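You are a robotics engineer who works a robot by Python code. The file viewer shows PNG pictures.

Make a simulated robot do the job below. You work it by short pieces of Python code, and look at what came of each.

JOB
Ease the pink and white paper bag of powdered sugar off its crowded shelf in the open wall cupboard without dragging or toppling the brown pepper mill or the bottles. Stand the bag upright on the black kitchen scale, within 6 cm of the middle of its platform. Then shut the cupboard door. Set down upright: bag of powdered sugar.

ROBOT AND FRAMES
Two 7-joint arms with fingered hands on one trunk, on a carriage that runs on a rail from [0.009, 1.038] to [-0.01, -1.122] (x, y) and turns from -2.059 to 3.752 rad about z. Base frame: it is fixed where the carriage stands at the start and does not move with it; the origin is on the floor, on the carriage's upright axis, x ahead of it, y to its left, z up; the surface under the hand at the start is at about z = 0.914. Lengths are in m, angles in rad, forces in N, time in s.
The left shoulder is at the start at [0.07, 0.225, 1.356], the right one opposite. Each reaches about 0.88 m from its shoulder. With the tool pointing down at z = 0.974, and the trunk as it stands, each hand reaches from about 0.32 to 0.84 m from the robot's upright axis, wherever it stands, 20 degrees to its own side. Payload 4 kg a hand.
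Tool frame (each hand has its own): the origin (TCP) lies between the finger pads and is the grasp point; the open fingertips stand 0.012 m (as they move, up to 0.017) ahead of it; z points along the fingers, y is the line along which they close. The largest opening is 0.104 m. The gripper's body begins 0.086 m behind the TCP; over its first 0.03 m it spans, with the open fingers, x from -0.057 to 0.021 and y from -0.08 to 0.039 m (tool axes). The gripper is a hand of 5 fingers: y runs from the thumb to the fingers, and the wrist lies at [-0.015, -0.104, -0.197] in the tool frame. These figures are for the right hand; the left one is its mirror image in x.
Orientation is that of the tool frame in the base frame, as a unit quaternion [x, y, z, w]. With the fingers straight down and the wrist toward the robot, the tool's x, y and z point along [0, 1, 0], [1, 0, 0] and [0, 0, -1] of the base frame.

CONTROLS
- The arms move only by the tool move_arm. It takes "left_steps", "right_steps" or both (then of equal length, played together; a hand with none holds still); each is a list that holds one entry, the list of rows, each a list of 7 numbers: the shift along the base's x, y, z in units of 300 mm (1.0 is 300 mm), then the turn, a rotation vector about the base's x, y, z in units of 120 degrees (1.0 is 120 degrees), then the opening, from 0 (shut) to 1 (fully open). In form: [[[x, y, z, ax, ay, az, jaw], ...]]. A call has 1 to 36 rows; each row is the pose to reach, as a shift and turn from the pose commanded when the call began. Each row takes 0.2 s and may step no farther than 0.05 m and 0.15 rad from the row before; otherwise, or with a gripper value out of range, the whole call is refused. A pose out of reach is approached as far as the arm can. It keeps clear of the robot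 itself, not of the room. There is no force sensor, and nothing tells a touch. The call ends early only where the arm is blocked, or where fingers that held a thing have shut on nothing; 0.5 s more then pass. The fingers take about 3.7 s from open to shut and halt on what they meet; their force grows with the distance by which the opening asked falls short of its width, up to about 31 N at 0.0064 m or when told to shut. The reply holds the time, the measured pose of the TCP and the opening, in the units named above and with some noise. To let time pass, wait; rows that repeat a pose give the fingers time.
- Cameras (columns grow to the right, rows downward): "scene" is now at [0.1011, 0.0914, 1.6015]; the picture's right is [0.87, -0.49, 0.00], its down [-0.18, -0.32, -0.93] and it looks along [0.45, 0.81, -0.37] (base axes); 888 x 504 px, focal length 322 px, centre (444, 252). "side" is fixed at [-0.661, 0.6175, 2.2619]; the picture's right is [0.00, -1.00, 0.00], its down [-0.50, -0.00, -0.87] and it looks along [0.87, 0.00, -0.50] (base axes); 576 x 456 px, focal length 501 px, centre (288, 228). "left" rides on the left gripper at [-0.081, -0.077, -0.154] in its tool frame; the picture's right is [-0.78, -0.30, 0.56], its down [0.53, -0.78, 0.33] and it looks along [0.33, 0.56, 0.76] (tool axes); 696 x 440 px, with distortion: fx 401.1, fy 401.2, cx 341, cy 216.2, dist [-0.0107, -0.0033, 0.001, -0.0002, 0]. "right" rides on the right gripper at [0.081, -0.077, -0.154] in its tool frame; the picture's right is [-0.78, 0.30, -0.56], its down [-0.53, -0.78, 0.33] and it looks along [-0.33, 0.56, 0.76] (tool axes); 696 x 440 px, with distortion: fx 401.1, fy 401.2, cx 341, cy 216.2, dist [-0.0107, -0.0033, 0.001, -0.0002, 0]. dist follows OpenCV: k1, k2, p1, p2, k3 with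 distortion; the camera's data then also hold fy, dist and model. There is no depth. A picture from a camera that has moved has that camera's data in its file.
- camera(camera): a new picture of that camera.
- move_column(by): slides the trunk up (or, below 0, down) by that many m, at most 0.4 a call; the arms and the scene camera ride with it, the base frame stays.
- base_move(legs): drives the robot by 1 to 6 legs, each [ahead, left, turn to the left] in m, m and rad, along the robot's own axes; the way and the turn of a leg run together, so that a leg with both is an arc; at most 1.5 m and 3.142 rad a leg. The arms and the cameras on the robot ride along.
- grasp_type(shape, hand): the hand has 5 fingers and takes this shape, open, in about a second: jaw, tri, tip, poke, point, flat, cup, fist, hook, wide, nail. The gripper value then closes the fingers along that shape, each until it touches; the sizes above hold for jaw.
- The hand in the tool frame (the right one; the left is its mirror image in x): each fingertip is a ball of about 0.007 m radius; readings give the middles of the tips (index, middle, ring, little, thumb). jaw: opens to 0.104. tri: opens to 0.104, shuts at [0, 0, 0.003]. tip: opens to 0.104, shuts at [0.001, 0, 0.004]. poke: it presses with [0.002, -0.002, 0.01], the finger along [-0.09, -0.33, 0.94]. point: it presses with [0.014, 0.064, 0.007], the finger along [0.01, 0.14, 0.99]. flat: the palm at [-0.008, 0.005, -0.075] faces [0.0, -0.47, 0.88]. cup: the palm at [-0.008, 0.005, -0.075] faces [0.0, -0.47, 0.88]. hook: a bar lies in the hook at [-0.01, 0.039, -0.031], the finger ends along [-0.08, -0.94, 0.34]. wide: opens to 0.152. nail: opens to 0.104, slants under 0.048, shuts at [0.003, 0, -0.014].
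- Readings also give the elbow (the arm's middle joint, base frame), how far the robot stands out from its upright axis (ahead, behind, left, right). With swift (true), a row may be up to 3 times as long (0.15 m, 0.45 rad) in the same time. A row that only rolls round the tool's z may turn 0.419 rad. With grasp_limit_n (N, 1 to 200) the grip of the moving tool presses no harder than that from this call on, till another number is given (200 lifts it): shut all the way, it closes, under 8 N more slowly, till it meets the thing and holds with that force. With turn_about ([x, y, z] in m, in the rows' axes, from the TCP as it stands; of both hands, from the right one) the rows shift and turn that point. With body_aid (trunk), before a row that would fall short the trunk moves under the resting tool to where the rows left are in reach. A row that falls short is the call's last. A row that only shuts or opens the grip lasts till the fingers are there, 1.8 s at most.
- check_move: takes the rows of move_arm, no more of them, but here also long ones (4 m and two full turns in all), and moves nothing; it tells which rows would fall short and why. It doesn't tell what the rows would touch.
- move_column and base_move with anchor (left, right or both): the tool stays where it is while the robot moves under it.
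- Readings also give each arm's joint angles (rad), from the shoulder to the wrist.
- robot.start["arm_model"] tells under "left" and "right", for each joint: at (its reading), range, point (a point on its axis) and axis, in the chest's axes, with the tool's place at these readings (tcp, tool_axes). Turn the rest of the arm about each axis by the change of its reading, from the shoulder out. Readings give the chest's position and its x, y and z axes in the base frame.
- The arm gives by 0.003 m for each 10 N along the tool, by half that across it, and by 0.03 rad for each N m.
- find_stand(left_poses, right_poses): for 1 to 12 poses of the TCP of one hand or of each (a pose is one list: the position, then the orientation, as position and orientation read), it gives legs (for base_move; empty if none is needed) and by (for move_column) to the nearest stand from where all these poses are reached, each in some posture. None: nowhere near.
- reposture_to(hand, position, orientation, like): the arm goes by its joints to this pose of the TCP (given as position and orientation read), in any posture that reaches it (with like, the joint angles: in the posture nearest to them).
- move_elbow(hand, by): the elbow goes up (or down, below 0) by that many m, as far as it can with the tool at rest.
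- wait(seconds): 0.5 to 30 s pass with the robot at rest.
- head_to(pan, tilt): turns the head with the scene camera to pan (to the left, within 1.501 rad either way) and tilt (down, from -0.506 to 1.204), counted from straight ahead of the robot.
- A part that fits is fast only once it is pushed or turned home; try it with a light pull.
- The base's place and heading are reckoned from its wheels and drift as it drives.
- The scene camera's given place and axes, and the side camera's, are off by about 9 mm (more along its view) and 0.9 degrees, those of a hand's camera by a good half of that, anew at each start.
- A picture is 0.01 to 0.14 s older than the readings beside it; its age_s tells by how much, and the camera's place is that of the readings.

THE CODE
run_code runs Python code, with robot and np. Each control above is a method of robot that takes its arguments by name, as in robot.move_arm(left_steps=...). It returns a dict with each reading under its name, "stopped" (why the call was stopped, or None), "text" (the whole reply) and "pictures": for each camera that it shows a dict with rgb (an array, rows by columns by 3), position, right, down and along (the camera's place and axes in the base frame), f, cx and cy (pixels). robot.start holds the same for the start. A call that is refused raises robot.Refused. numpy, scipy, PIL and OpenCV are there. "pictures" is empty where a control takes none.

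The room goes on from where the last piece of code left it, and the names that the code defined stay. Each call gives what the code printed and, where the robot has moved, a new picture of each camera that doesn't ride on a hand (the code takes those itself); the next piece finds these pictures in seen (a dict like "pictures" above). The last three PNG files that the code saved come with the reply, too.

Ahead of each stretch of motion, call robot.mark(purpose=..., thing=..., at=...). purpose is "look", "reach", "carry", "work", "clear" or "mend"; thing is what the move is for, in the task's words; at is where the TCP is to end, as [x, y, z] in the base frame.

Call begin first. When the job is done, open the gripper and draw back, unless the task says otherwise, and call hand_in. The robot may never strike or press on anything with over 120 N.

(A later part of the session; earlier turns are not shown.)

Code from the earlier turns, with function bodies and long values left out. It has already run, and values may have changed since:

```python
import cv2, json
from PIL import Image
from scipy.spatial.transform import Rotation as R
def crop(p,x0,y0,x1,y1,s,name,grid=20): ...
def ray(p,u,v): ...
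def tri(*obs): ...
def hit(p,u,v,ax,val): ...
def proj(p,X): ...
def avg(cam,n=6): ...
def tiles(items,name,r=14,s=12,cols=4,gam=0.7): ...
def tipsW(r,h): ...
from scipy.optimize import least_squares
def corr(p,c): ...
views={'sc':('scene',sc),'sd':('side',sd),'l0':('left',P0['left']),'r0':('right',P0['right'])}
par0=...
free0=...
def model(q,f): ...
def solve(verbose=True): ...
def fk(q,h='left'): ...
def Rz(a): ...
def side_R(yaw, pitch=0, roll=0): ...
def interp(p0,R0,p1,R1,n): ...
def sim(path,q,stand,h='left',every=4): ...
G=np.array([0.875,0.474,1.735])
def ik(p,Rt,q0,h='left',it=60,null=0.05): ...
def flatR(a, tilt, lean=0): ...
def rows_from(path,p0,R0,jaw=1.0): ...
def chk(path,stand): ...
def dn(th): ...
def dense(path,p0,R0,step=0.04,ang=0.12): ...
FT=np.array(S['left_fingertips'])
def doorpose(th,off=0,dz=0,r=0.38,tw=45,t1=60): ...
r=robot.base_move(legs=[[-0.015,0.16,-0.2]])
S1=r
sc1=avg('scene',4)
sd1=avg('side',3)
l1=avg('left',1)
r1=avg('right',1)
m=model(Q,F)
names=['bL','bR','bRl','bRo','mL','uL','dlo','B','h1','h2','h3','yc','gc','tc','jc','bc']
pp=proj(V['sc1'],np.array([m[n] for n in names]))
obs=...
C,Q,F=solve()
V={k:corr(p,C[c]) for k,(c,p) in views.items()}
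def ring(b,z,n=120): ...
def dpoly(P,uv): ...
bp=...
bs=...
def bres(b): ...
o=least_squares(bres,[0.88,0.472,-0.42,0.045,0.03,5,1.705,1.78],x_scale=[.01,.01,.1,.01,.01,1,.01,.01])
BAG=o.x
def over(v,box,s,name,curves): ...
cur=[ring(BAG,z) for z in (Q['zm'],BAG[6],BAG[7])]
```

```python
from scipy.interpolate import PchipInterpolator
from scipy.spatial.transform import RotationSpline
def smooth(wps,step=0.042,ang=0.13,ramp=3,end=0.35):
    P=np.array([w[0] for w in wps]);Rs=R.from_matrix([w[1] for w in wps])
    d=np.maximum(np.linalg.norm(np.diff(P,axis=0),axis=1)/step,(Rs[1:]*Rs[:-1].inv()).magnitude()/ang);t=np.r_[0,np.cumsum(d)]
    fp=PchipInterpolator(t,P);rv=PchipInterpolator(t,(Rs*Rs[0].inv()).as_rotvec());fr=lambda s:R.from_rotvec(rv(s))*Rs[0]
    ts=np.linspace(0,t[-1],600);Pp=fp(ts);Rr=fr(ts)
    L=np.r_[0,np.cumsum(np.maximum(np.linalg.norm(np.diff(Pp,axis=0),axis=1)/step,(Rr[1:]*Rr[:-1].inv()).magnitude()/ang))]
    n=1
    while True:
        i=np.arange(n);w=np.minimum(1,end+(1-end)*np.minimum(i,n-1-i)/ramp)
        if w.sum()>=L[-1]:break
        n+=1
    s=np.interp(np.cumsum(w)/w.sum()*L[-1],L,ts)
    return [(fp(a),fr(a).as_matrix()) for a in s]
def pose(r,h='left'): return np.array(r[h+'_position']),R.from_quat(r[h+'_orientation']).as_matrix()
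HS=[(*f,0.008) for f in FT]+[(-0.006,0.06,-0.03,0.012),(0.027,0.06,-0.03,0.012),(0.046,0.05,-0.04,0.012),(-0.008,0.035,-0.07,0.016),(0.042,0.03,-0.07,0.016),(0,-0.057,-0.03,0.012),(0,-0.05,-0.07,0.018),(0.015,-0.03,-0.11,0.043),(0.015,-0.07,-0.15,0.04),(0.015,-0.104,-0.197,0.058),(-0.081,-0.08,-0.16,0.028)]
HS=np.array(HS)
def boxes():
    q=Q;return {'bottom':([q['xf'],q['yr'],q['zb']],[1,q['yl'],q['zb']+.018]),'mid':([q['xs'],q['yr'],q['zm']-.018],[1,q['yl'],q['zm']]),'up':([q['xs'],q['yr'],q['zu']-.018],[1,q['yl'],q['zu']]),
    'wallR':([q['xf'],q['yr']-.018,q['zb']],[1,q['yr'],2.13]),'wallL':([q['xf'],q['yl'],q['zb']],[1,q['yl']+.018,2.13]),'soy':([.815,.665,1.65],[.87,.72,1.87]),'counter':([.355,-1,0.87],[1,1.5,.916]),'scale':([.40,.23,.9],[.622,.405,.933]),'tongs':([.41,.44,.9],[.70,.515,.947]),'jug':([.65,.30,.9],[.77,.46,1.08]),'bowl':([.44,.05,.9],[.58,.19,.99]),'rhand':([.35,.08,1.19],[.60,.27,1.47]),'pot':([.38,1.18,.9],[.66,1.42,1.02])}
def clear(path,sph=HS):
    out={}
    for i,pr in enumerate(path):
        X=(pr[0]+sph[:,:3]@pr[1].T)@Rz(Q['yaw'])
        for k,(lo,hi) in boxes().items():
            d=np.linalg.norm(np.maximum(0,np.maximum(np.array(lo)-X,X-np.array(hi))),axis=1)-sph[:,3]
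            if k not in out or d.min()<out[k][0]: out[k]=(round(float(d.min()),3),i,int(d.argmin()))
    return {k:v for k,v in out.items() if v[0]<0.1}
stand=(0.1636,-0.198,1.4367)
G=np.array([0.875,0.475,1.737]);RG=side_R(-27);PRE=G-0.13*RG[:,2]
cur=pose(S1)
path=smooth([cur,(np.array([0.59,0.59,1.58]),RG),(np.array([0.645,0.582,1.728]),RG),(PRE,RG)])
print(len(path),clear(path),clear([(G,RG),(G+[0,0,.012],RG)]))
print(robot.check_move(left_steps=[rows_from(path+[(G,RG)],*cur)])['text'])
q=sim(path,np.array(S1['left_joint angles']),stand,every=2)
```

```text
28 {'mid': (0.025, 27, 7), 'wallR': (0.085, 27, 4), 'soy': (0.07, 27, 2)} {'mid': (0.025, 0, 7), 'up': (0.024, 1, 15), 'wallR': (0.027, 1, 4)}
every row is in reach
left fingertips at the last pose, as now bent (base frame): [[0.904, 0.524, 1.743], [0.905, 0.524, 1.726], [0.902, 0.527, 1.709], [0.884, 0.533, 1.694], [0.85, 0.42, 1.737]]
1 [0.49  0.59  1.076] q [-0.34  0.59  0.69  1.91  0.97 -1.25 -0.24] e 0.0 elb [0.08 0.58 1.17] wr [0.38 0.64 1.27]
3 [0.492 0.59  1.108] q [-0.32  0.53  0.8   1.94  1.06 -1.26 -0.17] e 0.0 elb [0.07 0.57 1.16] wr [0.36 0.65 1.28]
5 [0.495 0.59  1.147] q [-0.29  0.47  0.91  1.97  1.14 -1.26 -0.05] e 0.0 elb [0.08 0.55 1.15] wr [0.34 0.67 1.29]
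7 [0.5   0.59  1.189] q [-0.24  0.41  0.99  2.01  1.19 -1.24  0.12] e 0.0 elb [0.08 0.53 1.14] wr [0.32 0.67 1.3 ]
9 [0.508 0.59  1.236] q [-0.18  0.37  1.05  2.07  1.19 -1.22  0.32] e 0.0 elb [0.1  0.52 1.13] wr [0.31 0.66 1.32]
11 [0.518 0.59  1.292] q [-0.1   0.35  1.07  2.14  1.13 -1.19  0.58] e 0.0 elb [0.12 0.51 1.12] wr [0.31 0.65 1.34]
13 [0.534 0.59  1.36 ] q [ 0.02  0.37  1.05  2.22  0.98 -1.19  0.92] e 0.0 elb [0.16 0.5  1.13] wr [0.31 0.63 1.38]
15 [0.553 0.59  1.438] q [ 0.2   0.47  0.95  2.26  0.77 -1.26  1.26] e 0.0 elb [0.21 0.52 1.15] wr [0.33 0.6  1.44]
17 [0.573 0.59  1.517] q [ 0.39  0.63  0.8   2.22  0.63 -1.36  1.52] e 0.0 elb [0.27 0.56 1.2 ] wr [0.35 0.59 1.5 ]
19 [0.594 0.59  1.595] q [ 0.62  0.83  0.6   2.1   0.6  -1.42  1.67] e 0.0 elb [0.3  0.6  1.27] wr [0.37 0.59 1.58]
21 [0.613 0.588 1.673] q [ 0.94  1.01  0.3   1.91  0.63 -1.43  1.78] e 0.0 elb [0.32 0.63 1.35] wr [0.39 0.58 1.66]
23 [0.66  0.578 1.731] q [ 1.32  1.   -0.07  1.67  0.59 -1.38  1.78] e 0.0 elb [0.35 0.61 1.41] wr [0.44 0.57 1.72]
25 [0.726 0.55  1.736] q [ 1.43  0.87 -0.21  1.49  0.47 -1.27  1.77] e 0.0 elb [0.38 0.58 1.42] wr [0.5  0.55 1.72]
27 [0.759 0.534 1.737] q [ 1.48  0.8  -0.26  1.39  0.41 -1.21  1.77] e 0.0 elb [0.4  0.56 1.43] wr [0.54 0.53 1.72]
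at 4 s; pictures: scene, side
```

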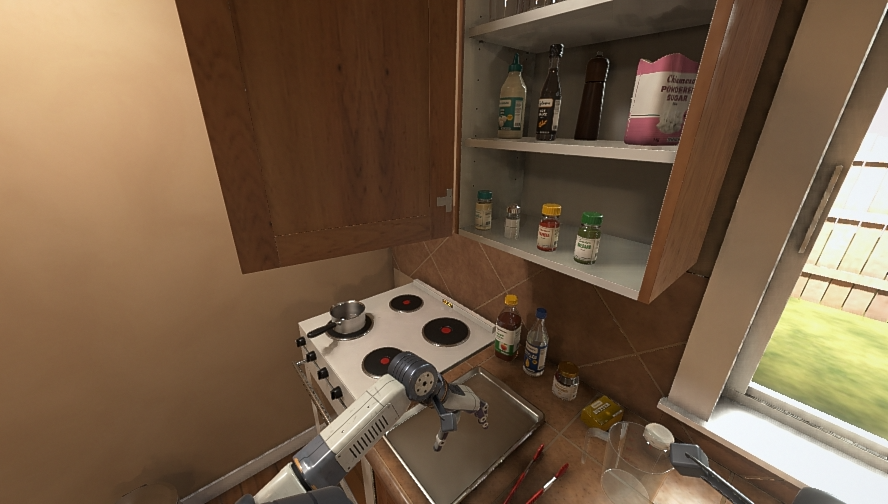

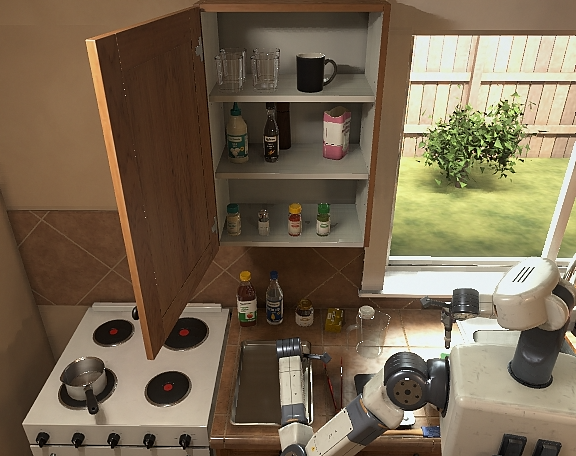

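```python
def brief(r):
    for k in ['stopped','clock','left_position','left_orientation','left_width','left_fingertips','left_joint angles','left_elbow','right_position','chest position']: print(k,r[k])
def go(path,jaw,**kw):
    global cur,last
    r=robot.move_arm(left_steps=[rows_from(path,*cur,jaw)],**kw);last=r
    brief(r);p,Rm=pose(r)
    print('err',(p-path[-1][0]).round(4),R.from_matrix(Rm@path[-1][1].T).as_rotvec().round(4))
    if r['stopped'] is None: cur=(np.array(path[-1][0]),path[-1][1])
    else: cur=(p,Rm);print(r['text'])
    return r
robot.mark(purpose='reach',thing='bag of powdered sugar',at=G.tolist())
r=go(path,1.0)
l2=avg('left',3);sc2=avg('scene',3);sd2=avg('side',3);S2=r
views.update(sc2=('scene',sc2),sd2=('side',sd2),l2=('left',l2))
V={k:corr(p,C[c]) for k,(c,p) in views.items()}
m=model(Q,F)
cv=[ring(BAG,z) for z in (Q['zm'],BAG[6],BAG[7])]+[t[None] for t in tipsW(r,'left')]+[np.array([m['mL'],m['mR'],m['mRb'],m['mR']])]
over(V['l2'],(0,0,696,440),2,'a.png',cv);over(V['sc2'],(440,0,740,220),4,'b.png',cv);over(V['sd2'],(250,85,400,225),7,'c.png',cv)
```

```text
stopped None
clock 9.7
left_position [0.7594, 0.5332, 1.7374]
left_orientation [0.166, 0.689, -0.164, 0.687]
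left_width 0.1038
left_fingertips [[-0.0057, 0.0578, 0.0026], [0.0114, 0.0593, 0.004], [0.0275, 0.0598, 0.0001], [0.043, 0.0575, -0.0196], [0.0006, -0.0587, 0.0019]]
left_joint angles [1.454, 0.686, -0.105, 1.382, 0.312, -1.253, 1.653]
left_elbow [0.4157, 0.5243, 1.4266]
right_position [0.5219, 0.1433, 1.2114]
chest position [0.0009, 0.1622, 1.4364]
err [ 0.0002 -0.0008  0.0004] [0.0034 0.0021 0.0005]
at 10 s; pictures: scene, side, a.png, b.png, c.png
```

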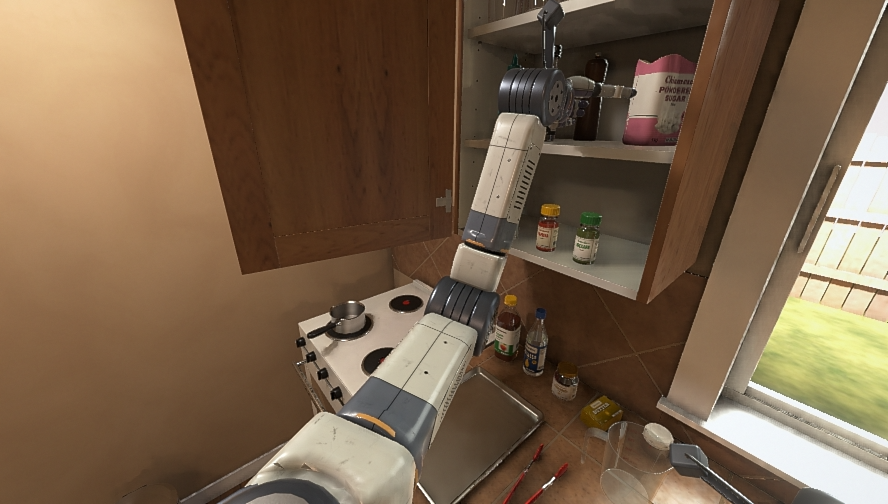

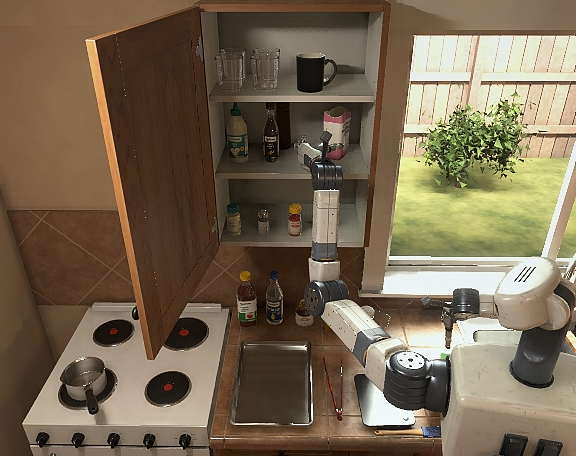

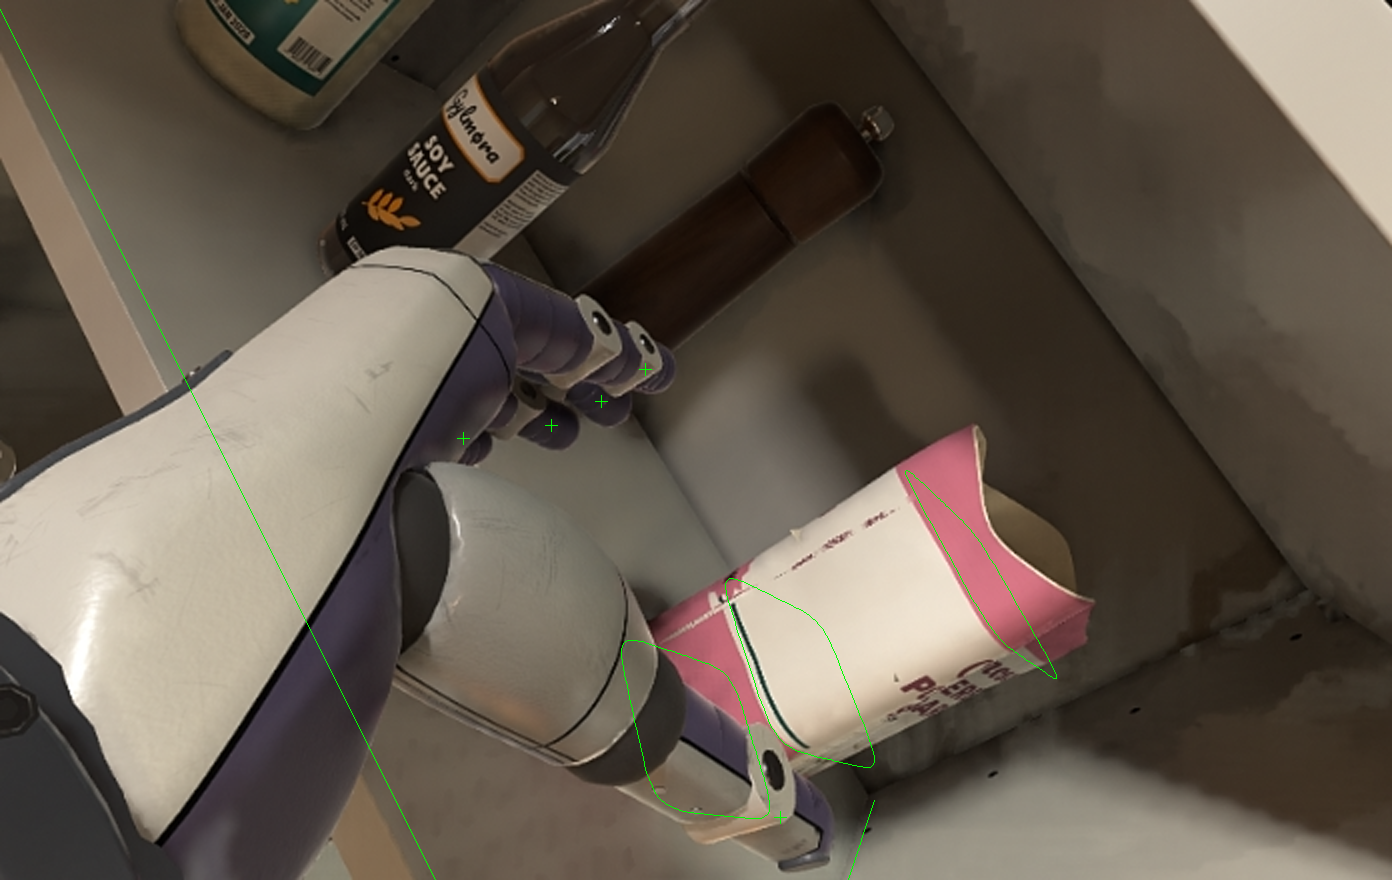

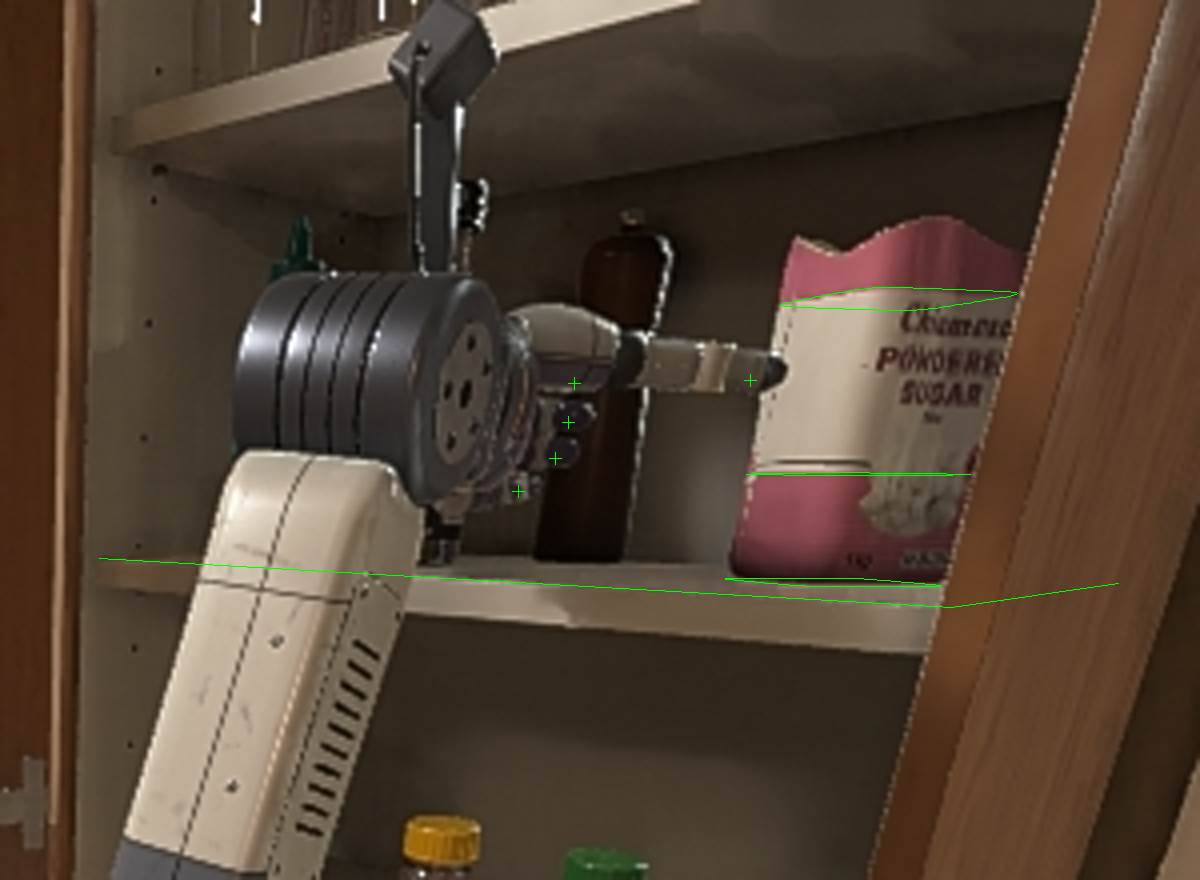

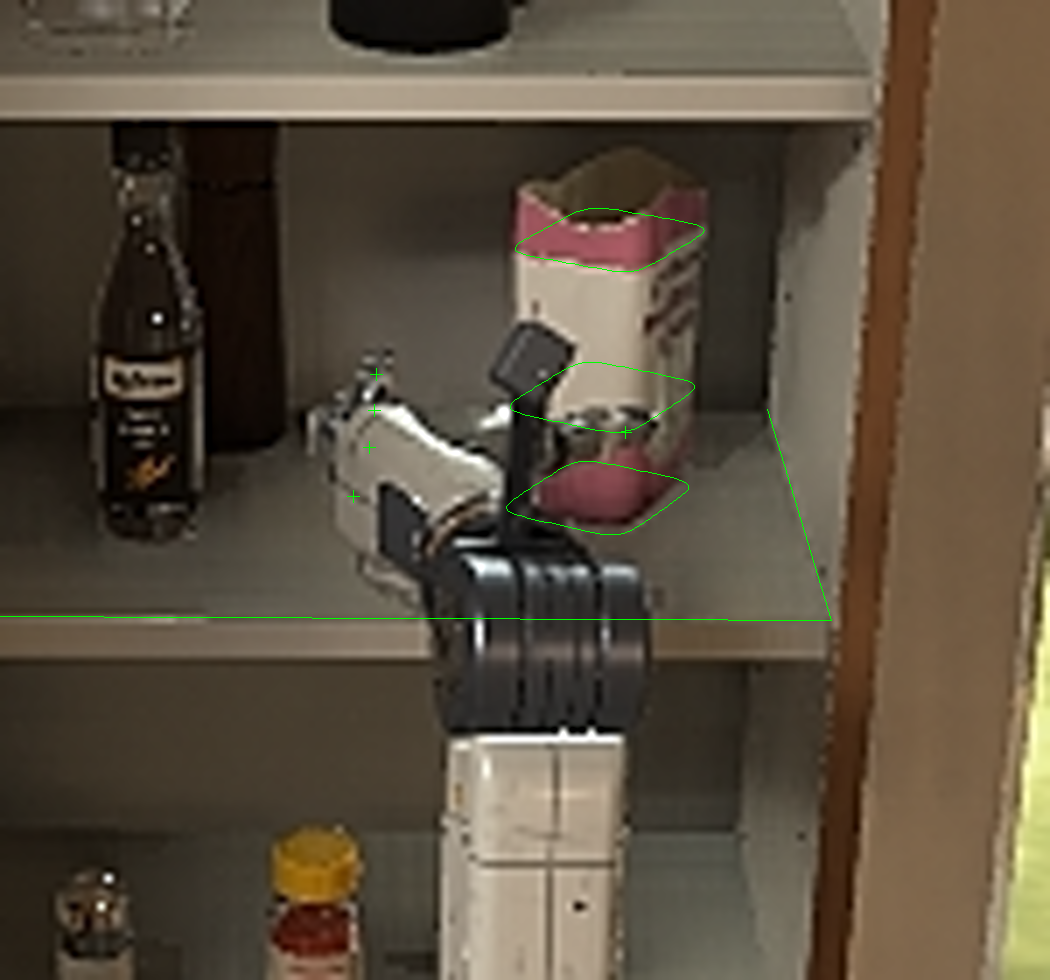

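```python
t2=tipsW(S2,'left')
_model=model
par0.update(s1=0.8,s2=0.64,s3=0.53,s4=0.51);par0.pop('zs',None)
free0['mk']=[0.95,0.65,1.84]
def model(q,f):
    m=_model(q,f);W=lambda *a:Rz(q['yaw'])@np.array(a)
    for k in ['s1','s2','s3','s4']: m[k]=W(q['xs'],q[k],q['zm'])
    m['uRb']=W(q['xb'],q['yr'],q['zu']-q['t'])
    m['mi2']=t2[1];m['ri2']=t2[2];m['ix2']=t2[0]
    return m
obs+=[('l2','s1',0,34,1),('l2','s2',84,195,1),('l2','s3',181,388,1),('l2','s4',205,439,1),('l2','mRb',435,396,2),('l2','uRb',654,294,2),('l2','mk',438.5,61.5,1),('sc2','mk',597.5,53.8,.7),('sc','mk',642,18.8,.7),
('sc2','mi2',584.3,103,.8),('sc2','ri2',580.3,112.8,.8),('sd2','ix2',303.5,137.5,1)]
C,Q,F=solve()
V={k:corr(p,C[c]) for k,(c,p) in views.items()}
crop(l2,310,200,570,400,5,'a.png',20)
```

```text
20.018353977883272
{'scene': array([ 0.0006,  0.0088, -0.0075,  0.0031, -0.0094,  0.0077]), 'side': array([ 0.004 , -0.0072,  0.0002,  0.0016,  0.0037, -0.0032]), 'left': array([-0.0025,  0.0002,  0.0073, -0.0023,  0.0038, -0.0023]), 'right': array([-0.0013, -0.0038,  0.004 , -0.0003,  0.0005,  0.0022])}
{'yaw': -0.0079, 'xf': 0.7083, 'yl': 0.8581, 'yr': 0.3956, 'zb': 1.4008, 't': 0.0177, 'zm': 1.6525, 'zu': 1.8872, 'xs': 0.7213, 'xb': 0.9821, 'tx': 0.4481, 'ty': 0.5076, 'ts': 0.325, 'zc': 0.9151, 'dx': 0.1978, 'dy': 0.9461, 'zt': 2.1192, 'dzb': 1.4016, 's1': 0.7526, 's2': 0.6439, 's3': 0.5358, 's4': 0.5104}
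{'yc': array([0.766, 0.611, 1.521]), 'gc': array([0.768, 0.521, 1.52 ]), 'tc': array([0.768, 0.812, 1.52 ]), 'jc': array([0.914, 0.799, 1.15 ]), 'bc': array([0.926, 0.69 , 1.147]), 'h1': array([0.566, 1.05 , 0.917]), 'h2': array([0.847, 1.048, 0.917]), 'h3': array([0.85 , 1.329, 0.917]), 'tp': array([0.444, 0.465, 0.944]), 'tl': array([0.695, 0.505, 0.939]), 'mk': array([0.944, 0.649, 1.837])}
[('l0', 'A', array([0.8, 2. ])), ('r1', 'C', array([-0.8,  1.4])), ('l2', 's1', array([ 2.7, -0.5]))]
at 10 s; pictures: a.png
```

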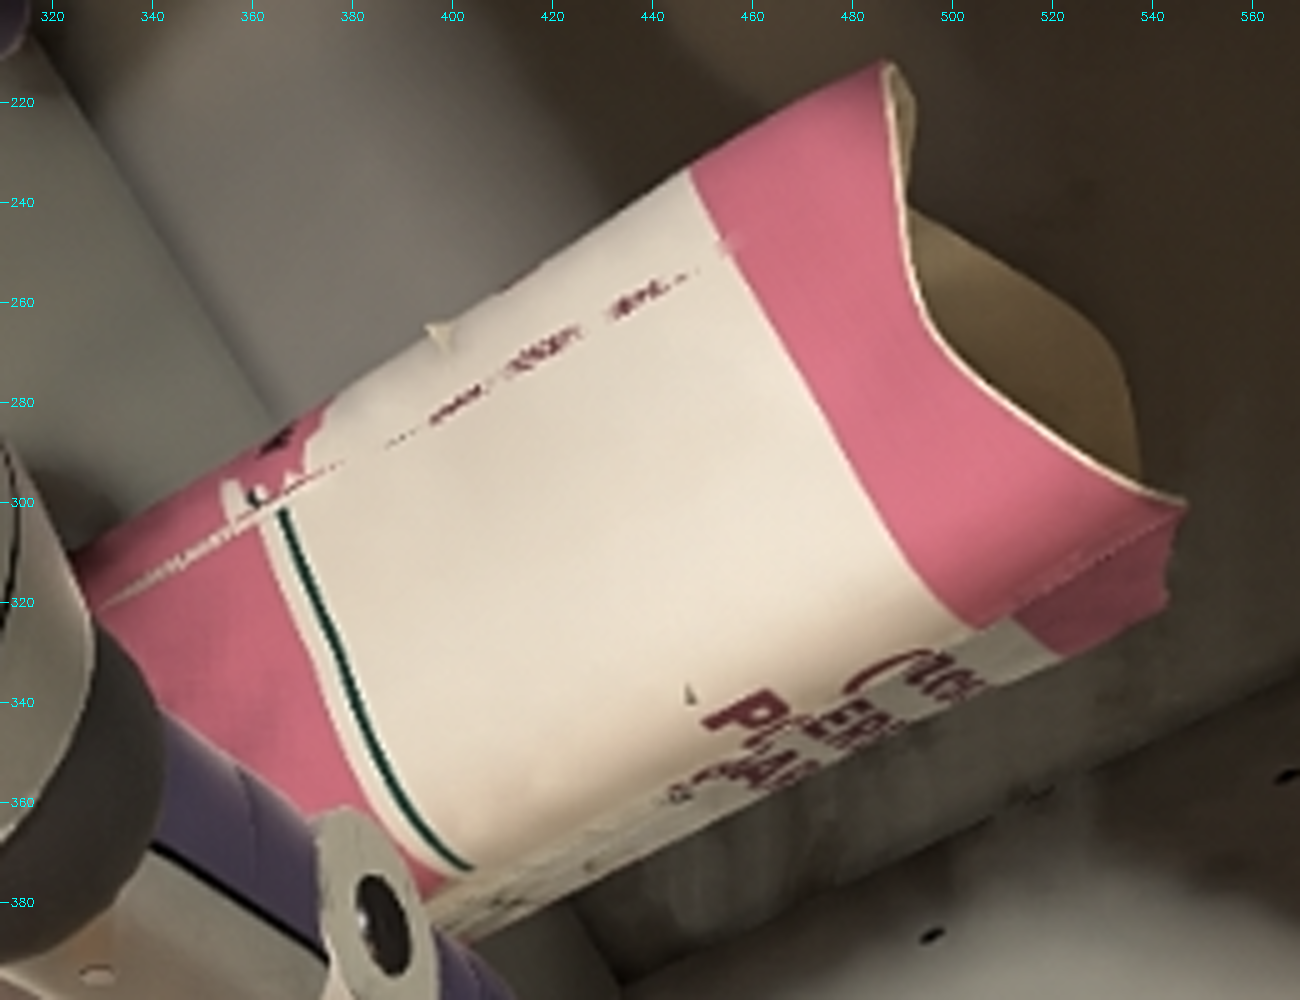

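```python
bp+=[('l2',1,447.5,233),('l2',1,457,252),('l2',1,471,277),('l2',1,487,306),('l2',1,497,320),('l2',1,504,325),('l2',1,522,331),('l2',0,361.5,305),('l2',0,370,325),('l2',0,379,350),('l2',0,387,365),('l2',0,398,376)]
o=least_squares(bres,BAG,x_scale=[.01,.01,.1,.01,.01,1,.01,.01],loss='soft_l1');BAG=o.x;print(BAG.round(4),o.cost)
for l,pts in ((0,[(356,296),(361.5,305),(370,325),(379,350),(387,365),(398,376)]),):
    print([hit(V['l2'],*u,2,BAG[6]) for u in pts])
print('peak R',tri((V['sc1'],679,52.5),(V['l2'],546.5,300)),'peak L',tri((V['sc1'],640.5,58),(V['l2'],487,212),(V['sd'],324,111)),'P',tri((V['sc1'],661.5,91),(V['l2'],451,345)),'line end',tri((V['sc1'],659,115),(V['l2'],404,373)),'line start',tri((V['sc1'],630.5,115),(V['l2'],366,301)))
cv=[ring(BAG,z) for z in (Q['zm'],BAG[6],BAG[7])]
over(V['l2'],(290,200,570,420),4,'a.png',cv);over(V['sd'],(310,95,385,185),8,'b.png',cv)
```

```text
[ 0.8783  0.4785 -0.4196  0.048   0.0335  5.7597  1.7011  1.7746] 5.053090977957702
[array([0.8417, 0.5199, 1.7011]), array([0.8417, 0.5127, 1.7011]), array([0.8365, 0.499 , 1.7011]), array([0.8282, 0.4836, 1.7011]), array([0.8268, 0.4734, 1.7011]), array([0.8323, 0.4629, 1.7011])]
peak R (array([0.8466, 0.4598, 1.8029]), [0.0001, 0.0001]) peak L (array([0.8523, 0.5216, 1.8034]), [0.001, 0.0002, 0.0011]) P (array([0.8281, 0.4665, 1.7434]), [0.0002, 0.0002]) line end (array([0.8334, 0.4629, 1.7049]), [0.0005, 0.0005]) line start (array([0.8404, 0.514 , 1.7056]), [0.0006, 0.0006])
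at 10 s; pictures: a.png, b.png
```

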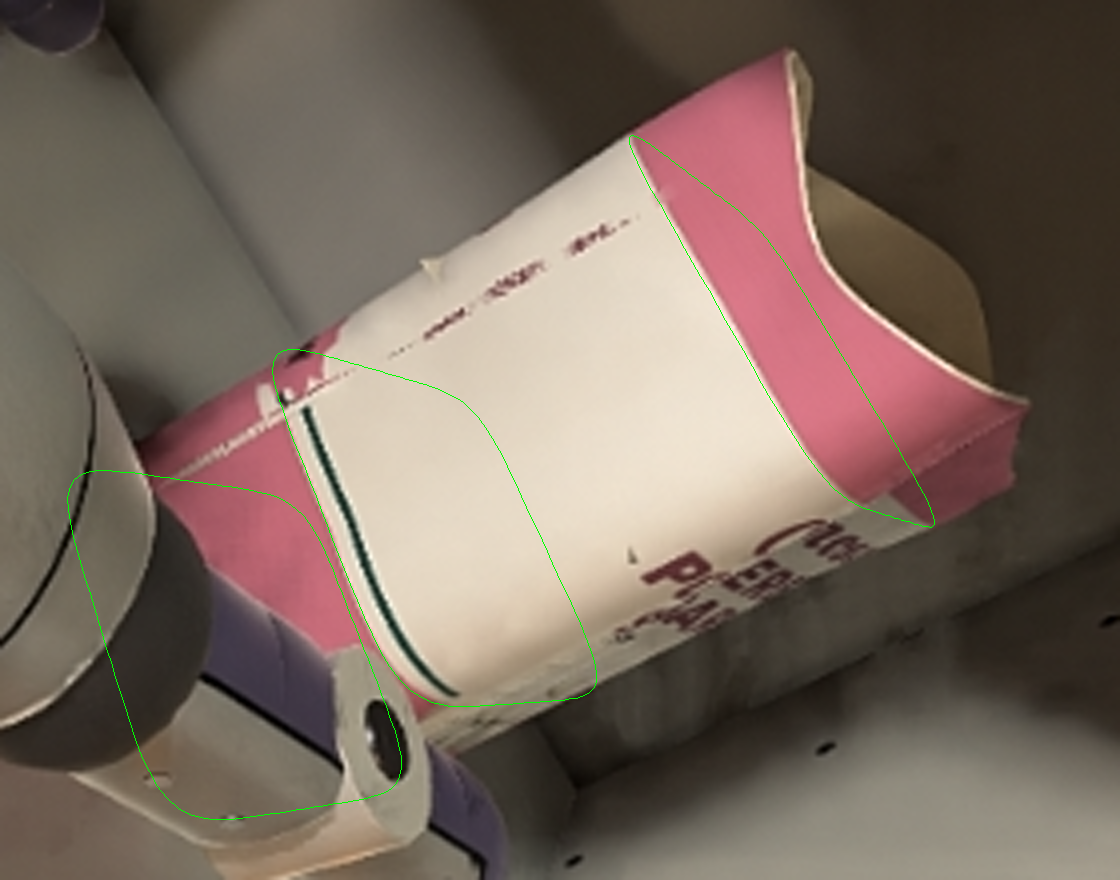

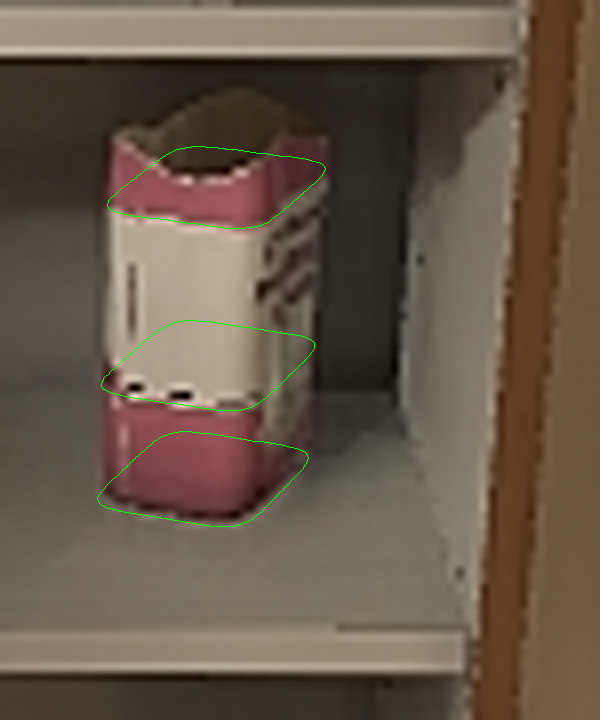

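```python
RG=side_R(-24.5);G=np.array([0.878,0.4778,1.735])-0.006*RG[:,2]
RP=side_R(-48);PL=np.array([0.512,0.316,1.014])
test=[(G,RG),(G+[0,0,.012],RG),(np.array([0.62,0.52,1.747]),RG),(np.array([0.595,0.49,1.42]),side_R(-40)),(np.array([0.54,0.40,1.16]),RP),(PL,RP)]
t=robot.check_move(left_steps=[rows_from(test,*cur)])['text'];print(t)
path=smooth([cur,(G-0.07*RG[:,2],RG),(G,RG)],step=0.025,ramp=2,end=0.4);print(len(path),clear(path))
if t.startswith('every'):
    robot.mark(purpose='reach',thing='bag of powdered sugar',at=G.tolist())
    r=go(path,1.0)
    l3=corr(avg('left',2),C['left']);sc3=corr(avg('scene',2),C['scene']);sd3=corr(avg('side',2),C['side'])
    cv=[ring(BAG,z) for z in (Q['zm'],BAG[6],BAG[7])]+[t[None] for t in tipsW(r,'left')]
    over(l3,(0,0,696,440),2,'a.png',cv);over(sc3,(540,0,740,200),5,'b.png',cv);over(sd3,(290,85,400,205),8,'c.png',cv)
```

```text
every row is in reach
left fingertips at the last pose, as now bent (base frame): [[0.557, 0.351, 1.02], [0.558, 0.351, 1.003], [0.556, 0.355, 0.986], [0.541, 0.367, 0.971], [0.469, 0.274, 1.014]]
7 {'mid': (0.025, 6, 7), 'up': (0.034, 6, 15), 'wallR': (0.029, 6, 4), 'soy': (0.068, 1, 5)}
stopped None
clock 11.5
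left_position [0.8725, 0.4791, 1.7354]
left_orientation [0.153, 0.693, -0.151, 0.689]
left_width 0.1039
left_fingertips [[-0.0061, 0.059, 0.0025], [0.0114, 0.0593, 0.004], [0.0275, 0.0598, 0.0001], [0.043, 0.0575, -0.0196], [0.0006, -0.0587, 0.0019]]
left_joint angles [1.637, 0.476, -0.241, 0.89, 0.096, -0.939, 1.719]
left_elbow [0.4416, 0.459, 1.4767]
right_position [0.5221, 0.1433, 1.2113]
chest position [0.0017, 0.1624, 1.4382]
err [-0.     -0.0012  0.0004] [ 0.004   0.0049 -0.0054]
at 12 s; pictures: scene, side, a.png, b.png, c.png
```

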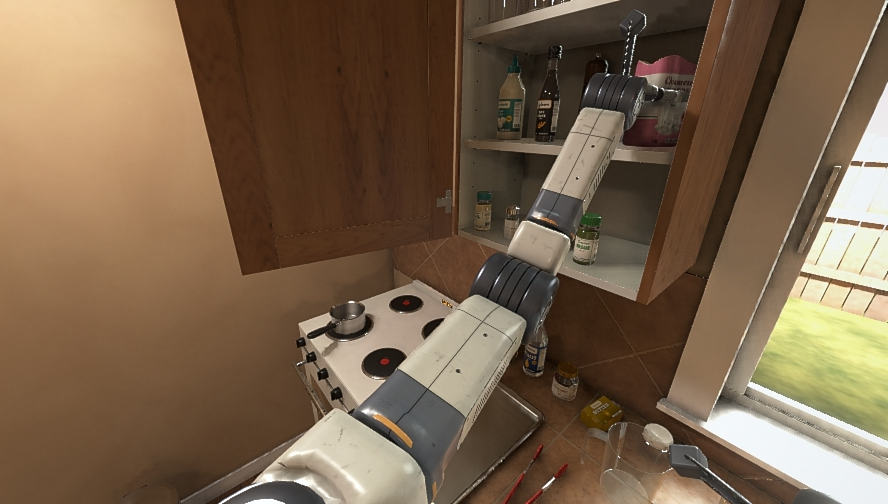

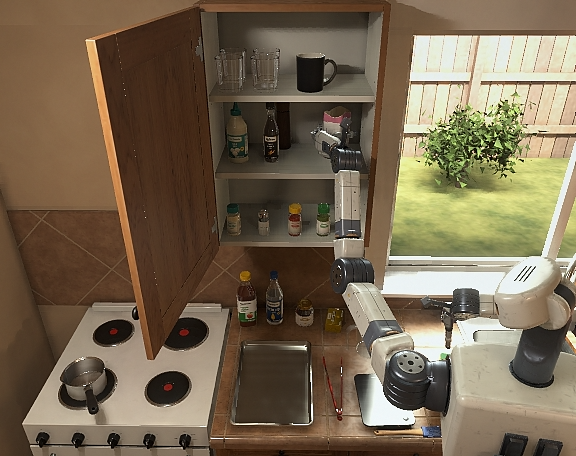

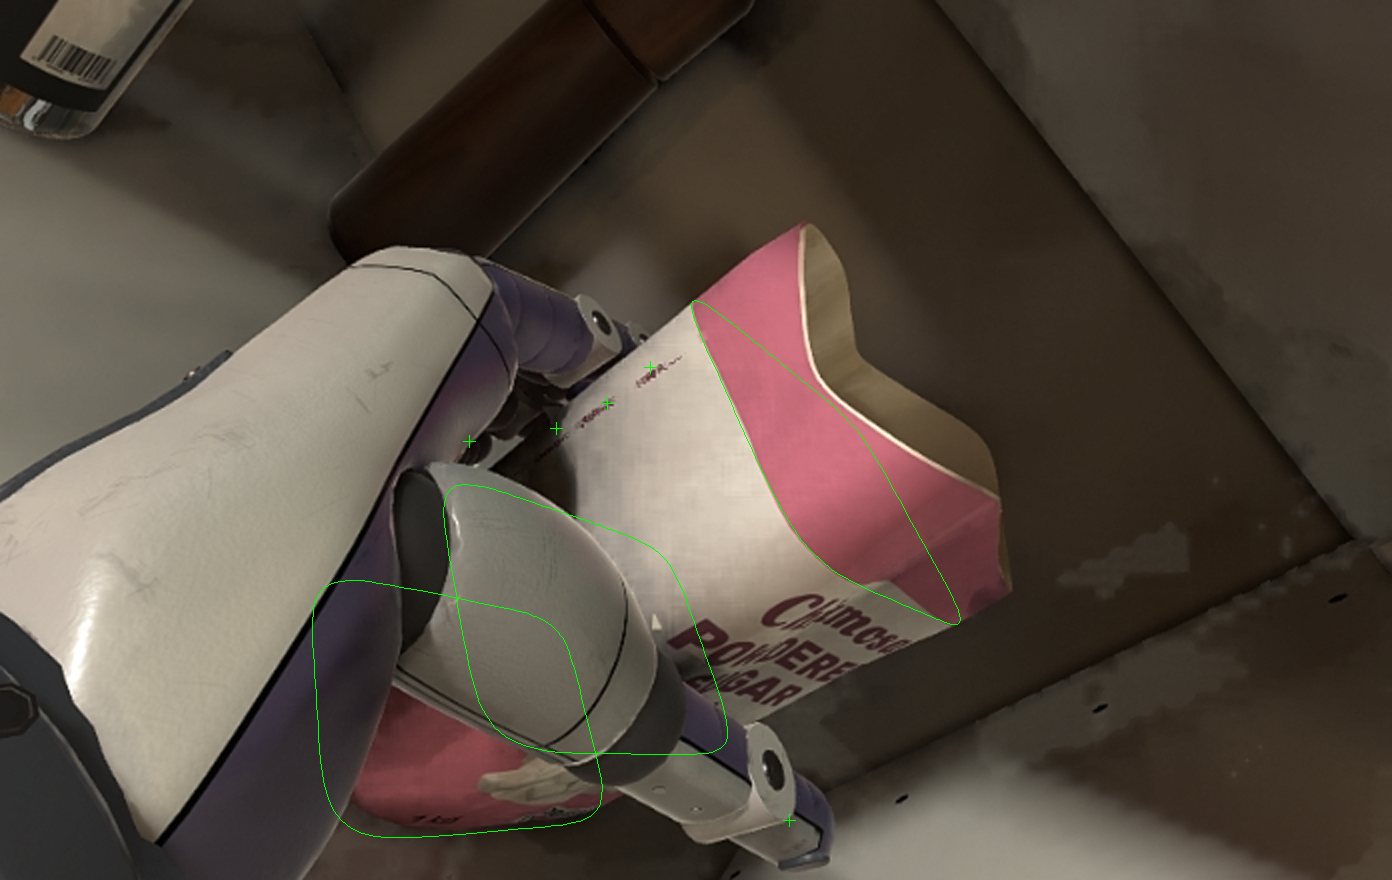

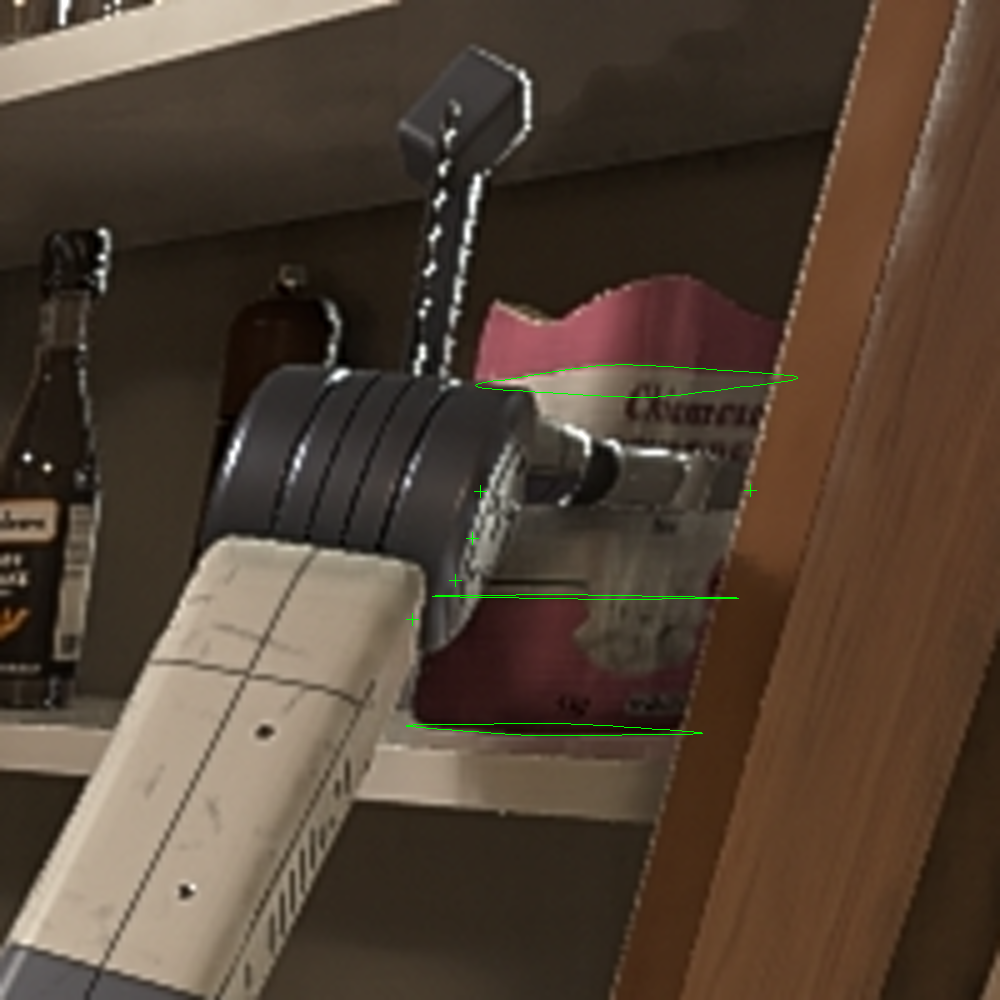

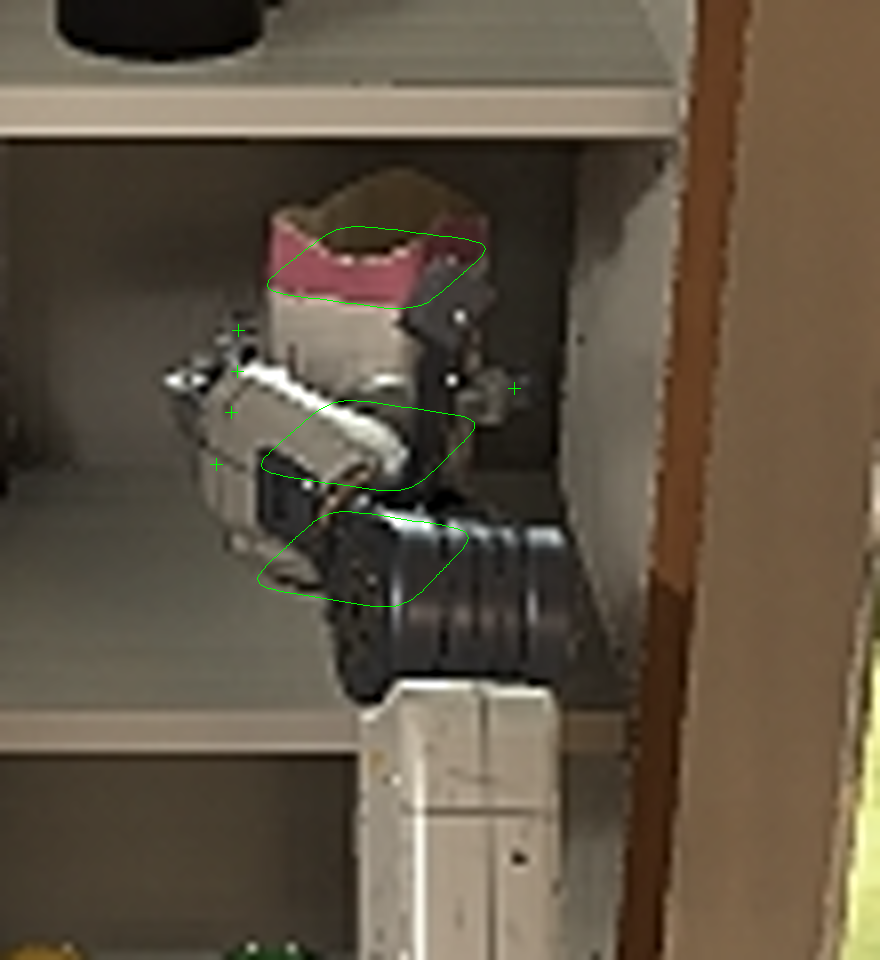

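```python
r=go([cur],0.0,grasp_limit_n=22)
l4=corr(avg('left',2),C['left']);sc4=corr(avg('scene',2),C['scene'])
cv=[ring(BAG,z) for z in (Q['zm'],BAG[6],BAG[7])]+[t[None] for t in tipsW(r,'left')]
over(l4,(0,0,696,440),2,'a.png',cv);over(sc4,(540,0,740,200),5,'b.png',cv)
```

```text
stopped None
clock 13.9
left_position [0.8718, 0.4801, 1.7357]
left_orientation [0.153, 0.693, -0.15, 0.689]
left_width 0.0525
left_fingertips [[-0.0057, 0.036, 0.0045], [0.0105, 0.0371, 0.0036], [0.0283, 0.0367, -0.0002], [0.0431, 0.0555, -0.0176], [0.0, -0.0326, 0.003]]
left_joint angles [1.635, 0.476, -0.243, 0.894, 0.094, -0.939, 1.723]
left_elbow [0.4417, 0.4565, 1.4762]
right_position [0.5221, 0.1433, 1.2113]
chest position [0.0017, 0.1625, 1.4382]
err [-0.0007 -0.0002  0.0007] [ 0.0053  0.0046 -0.0041]
at 14 s; pictures: scene, side, a.png, b.png
```

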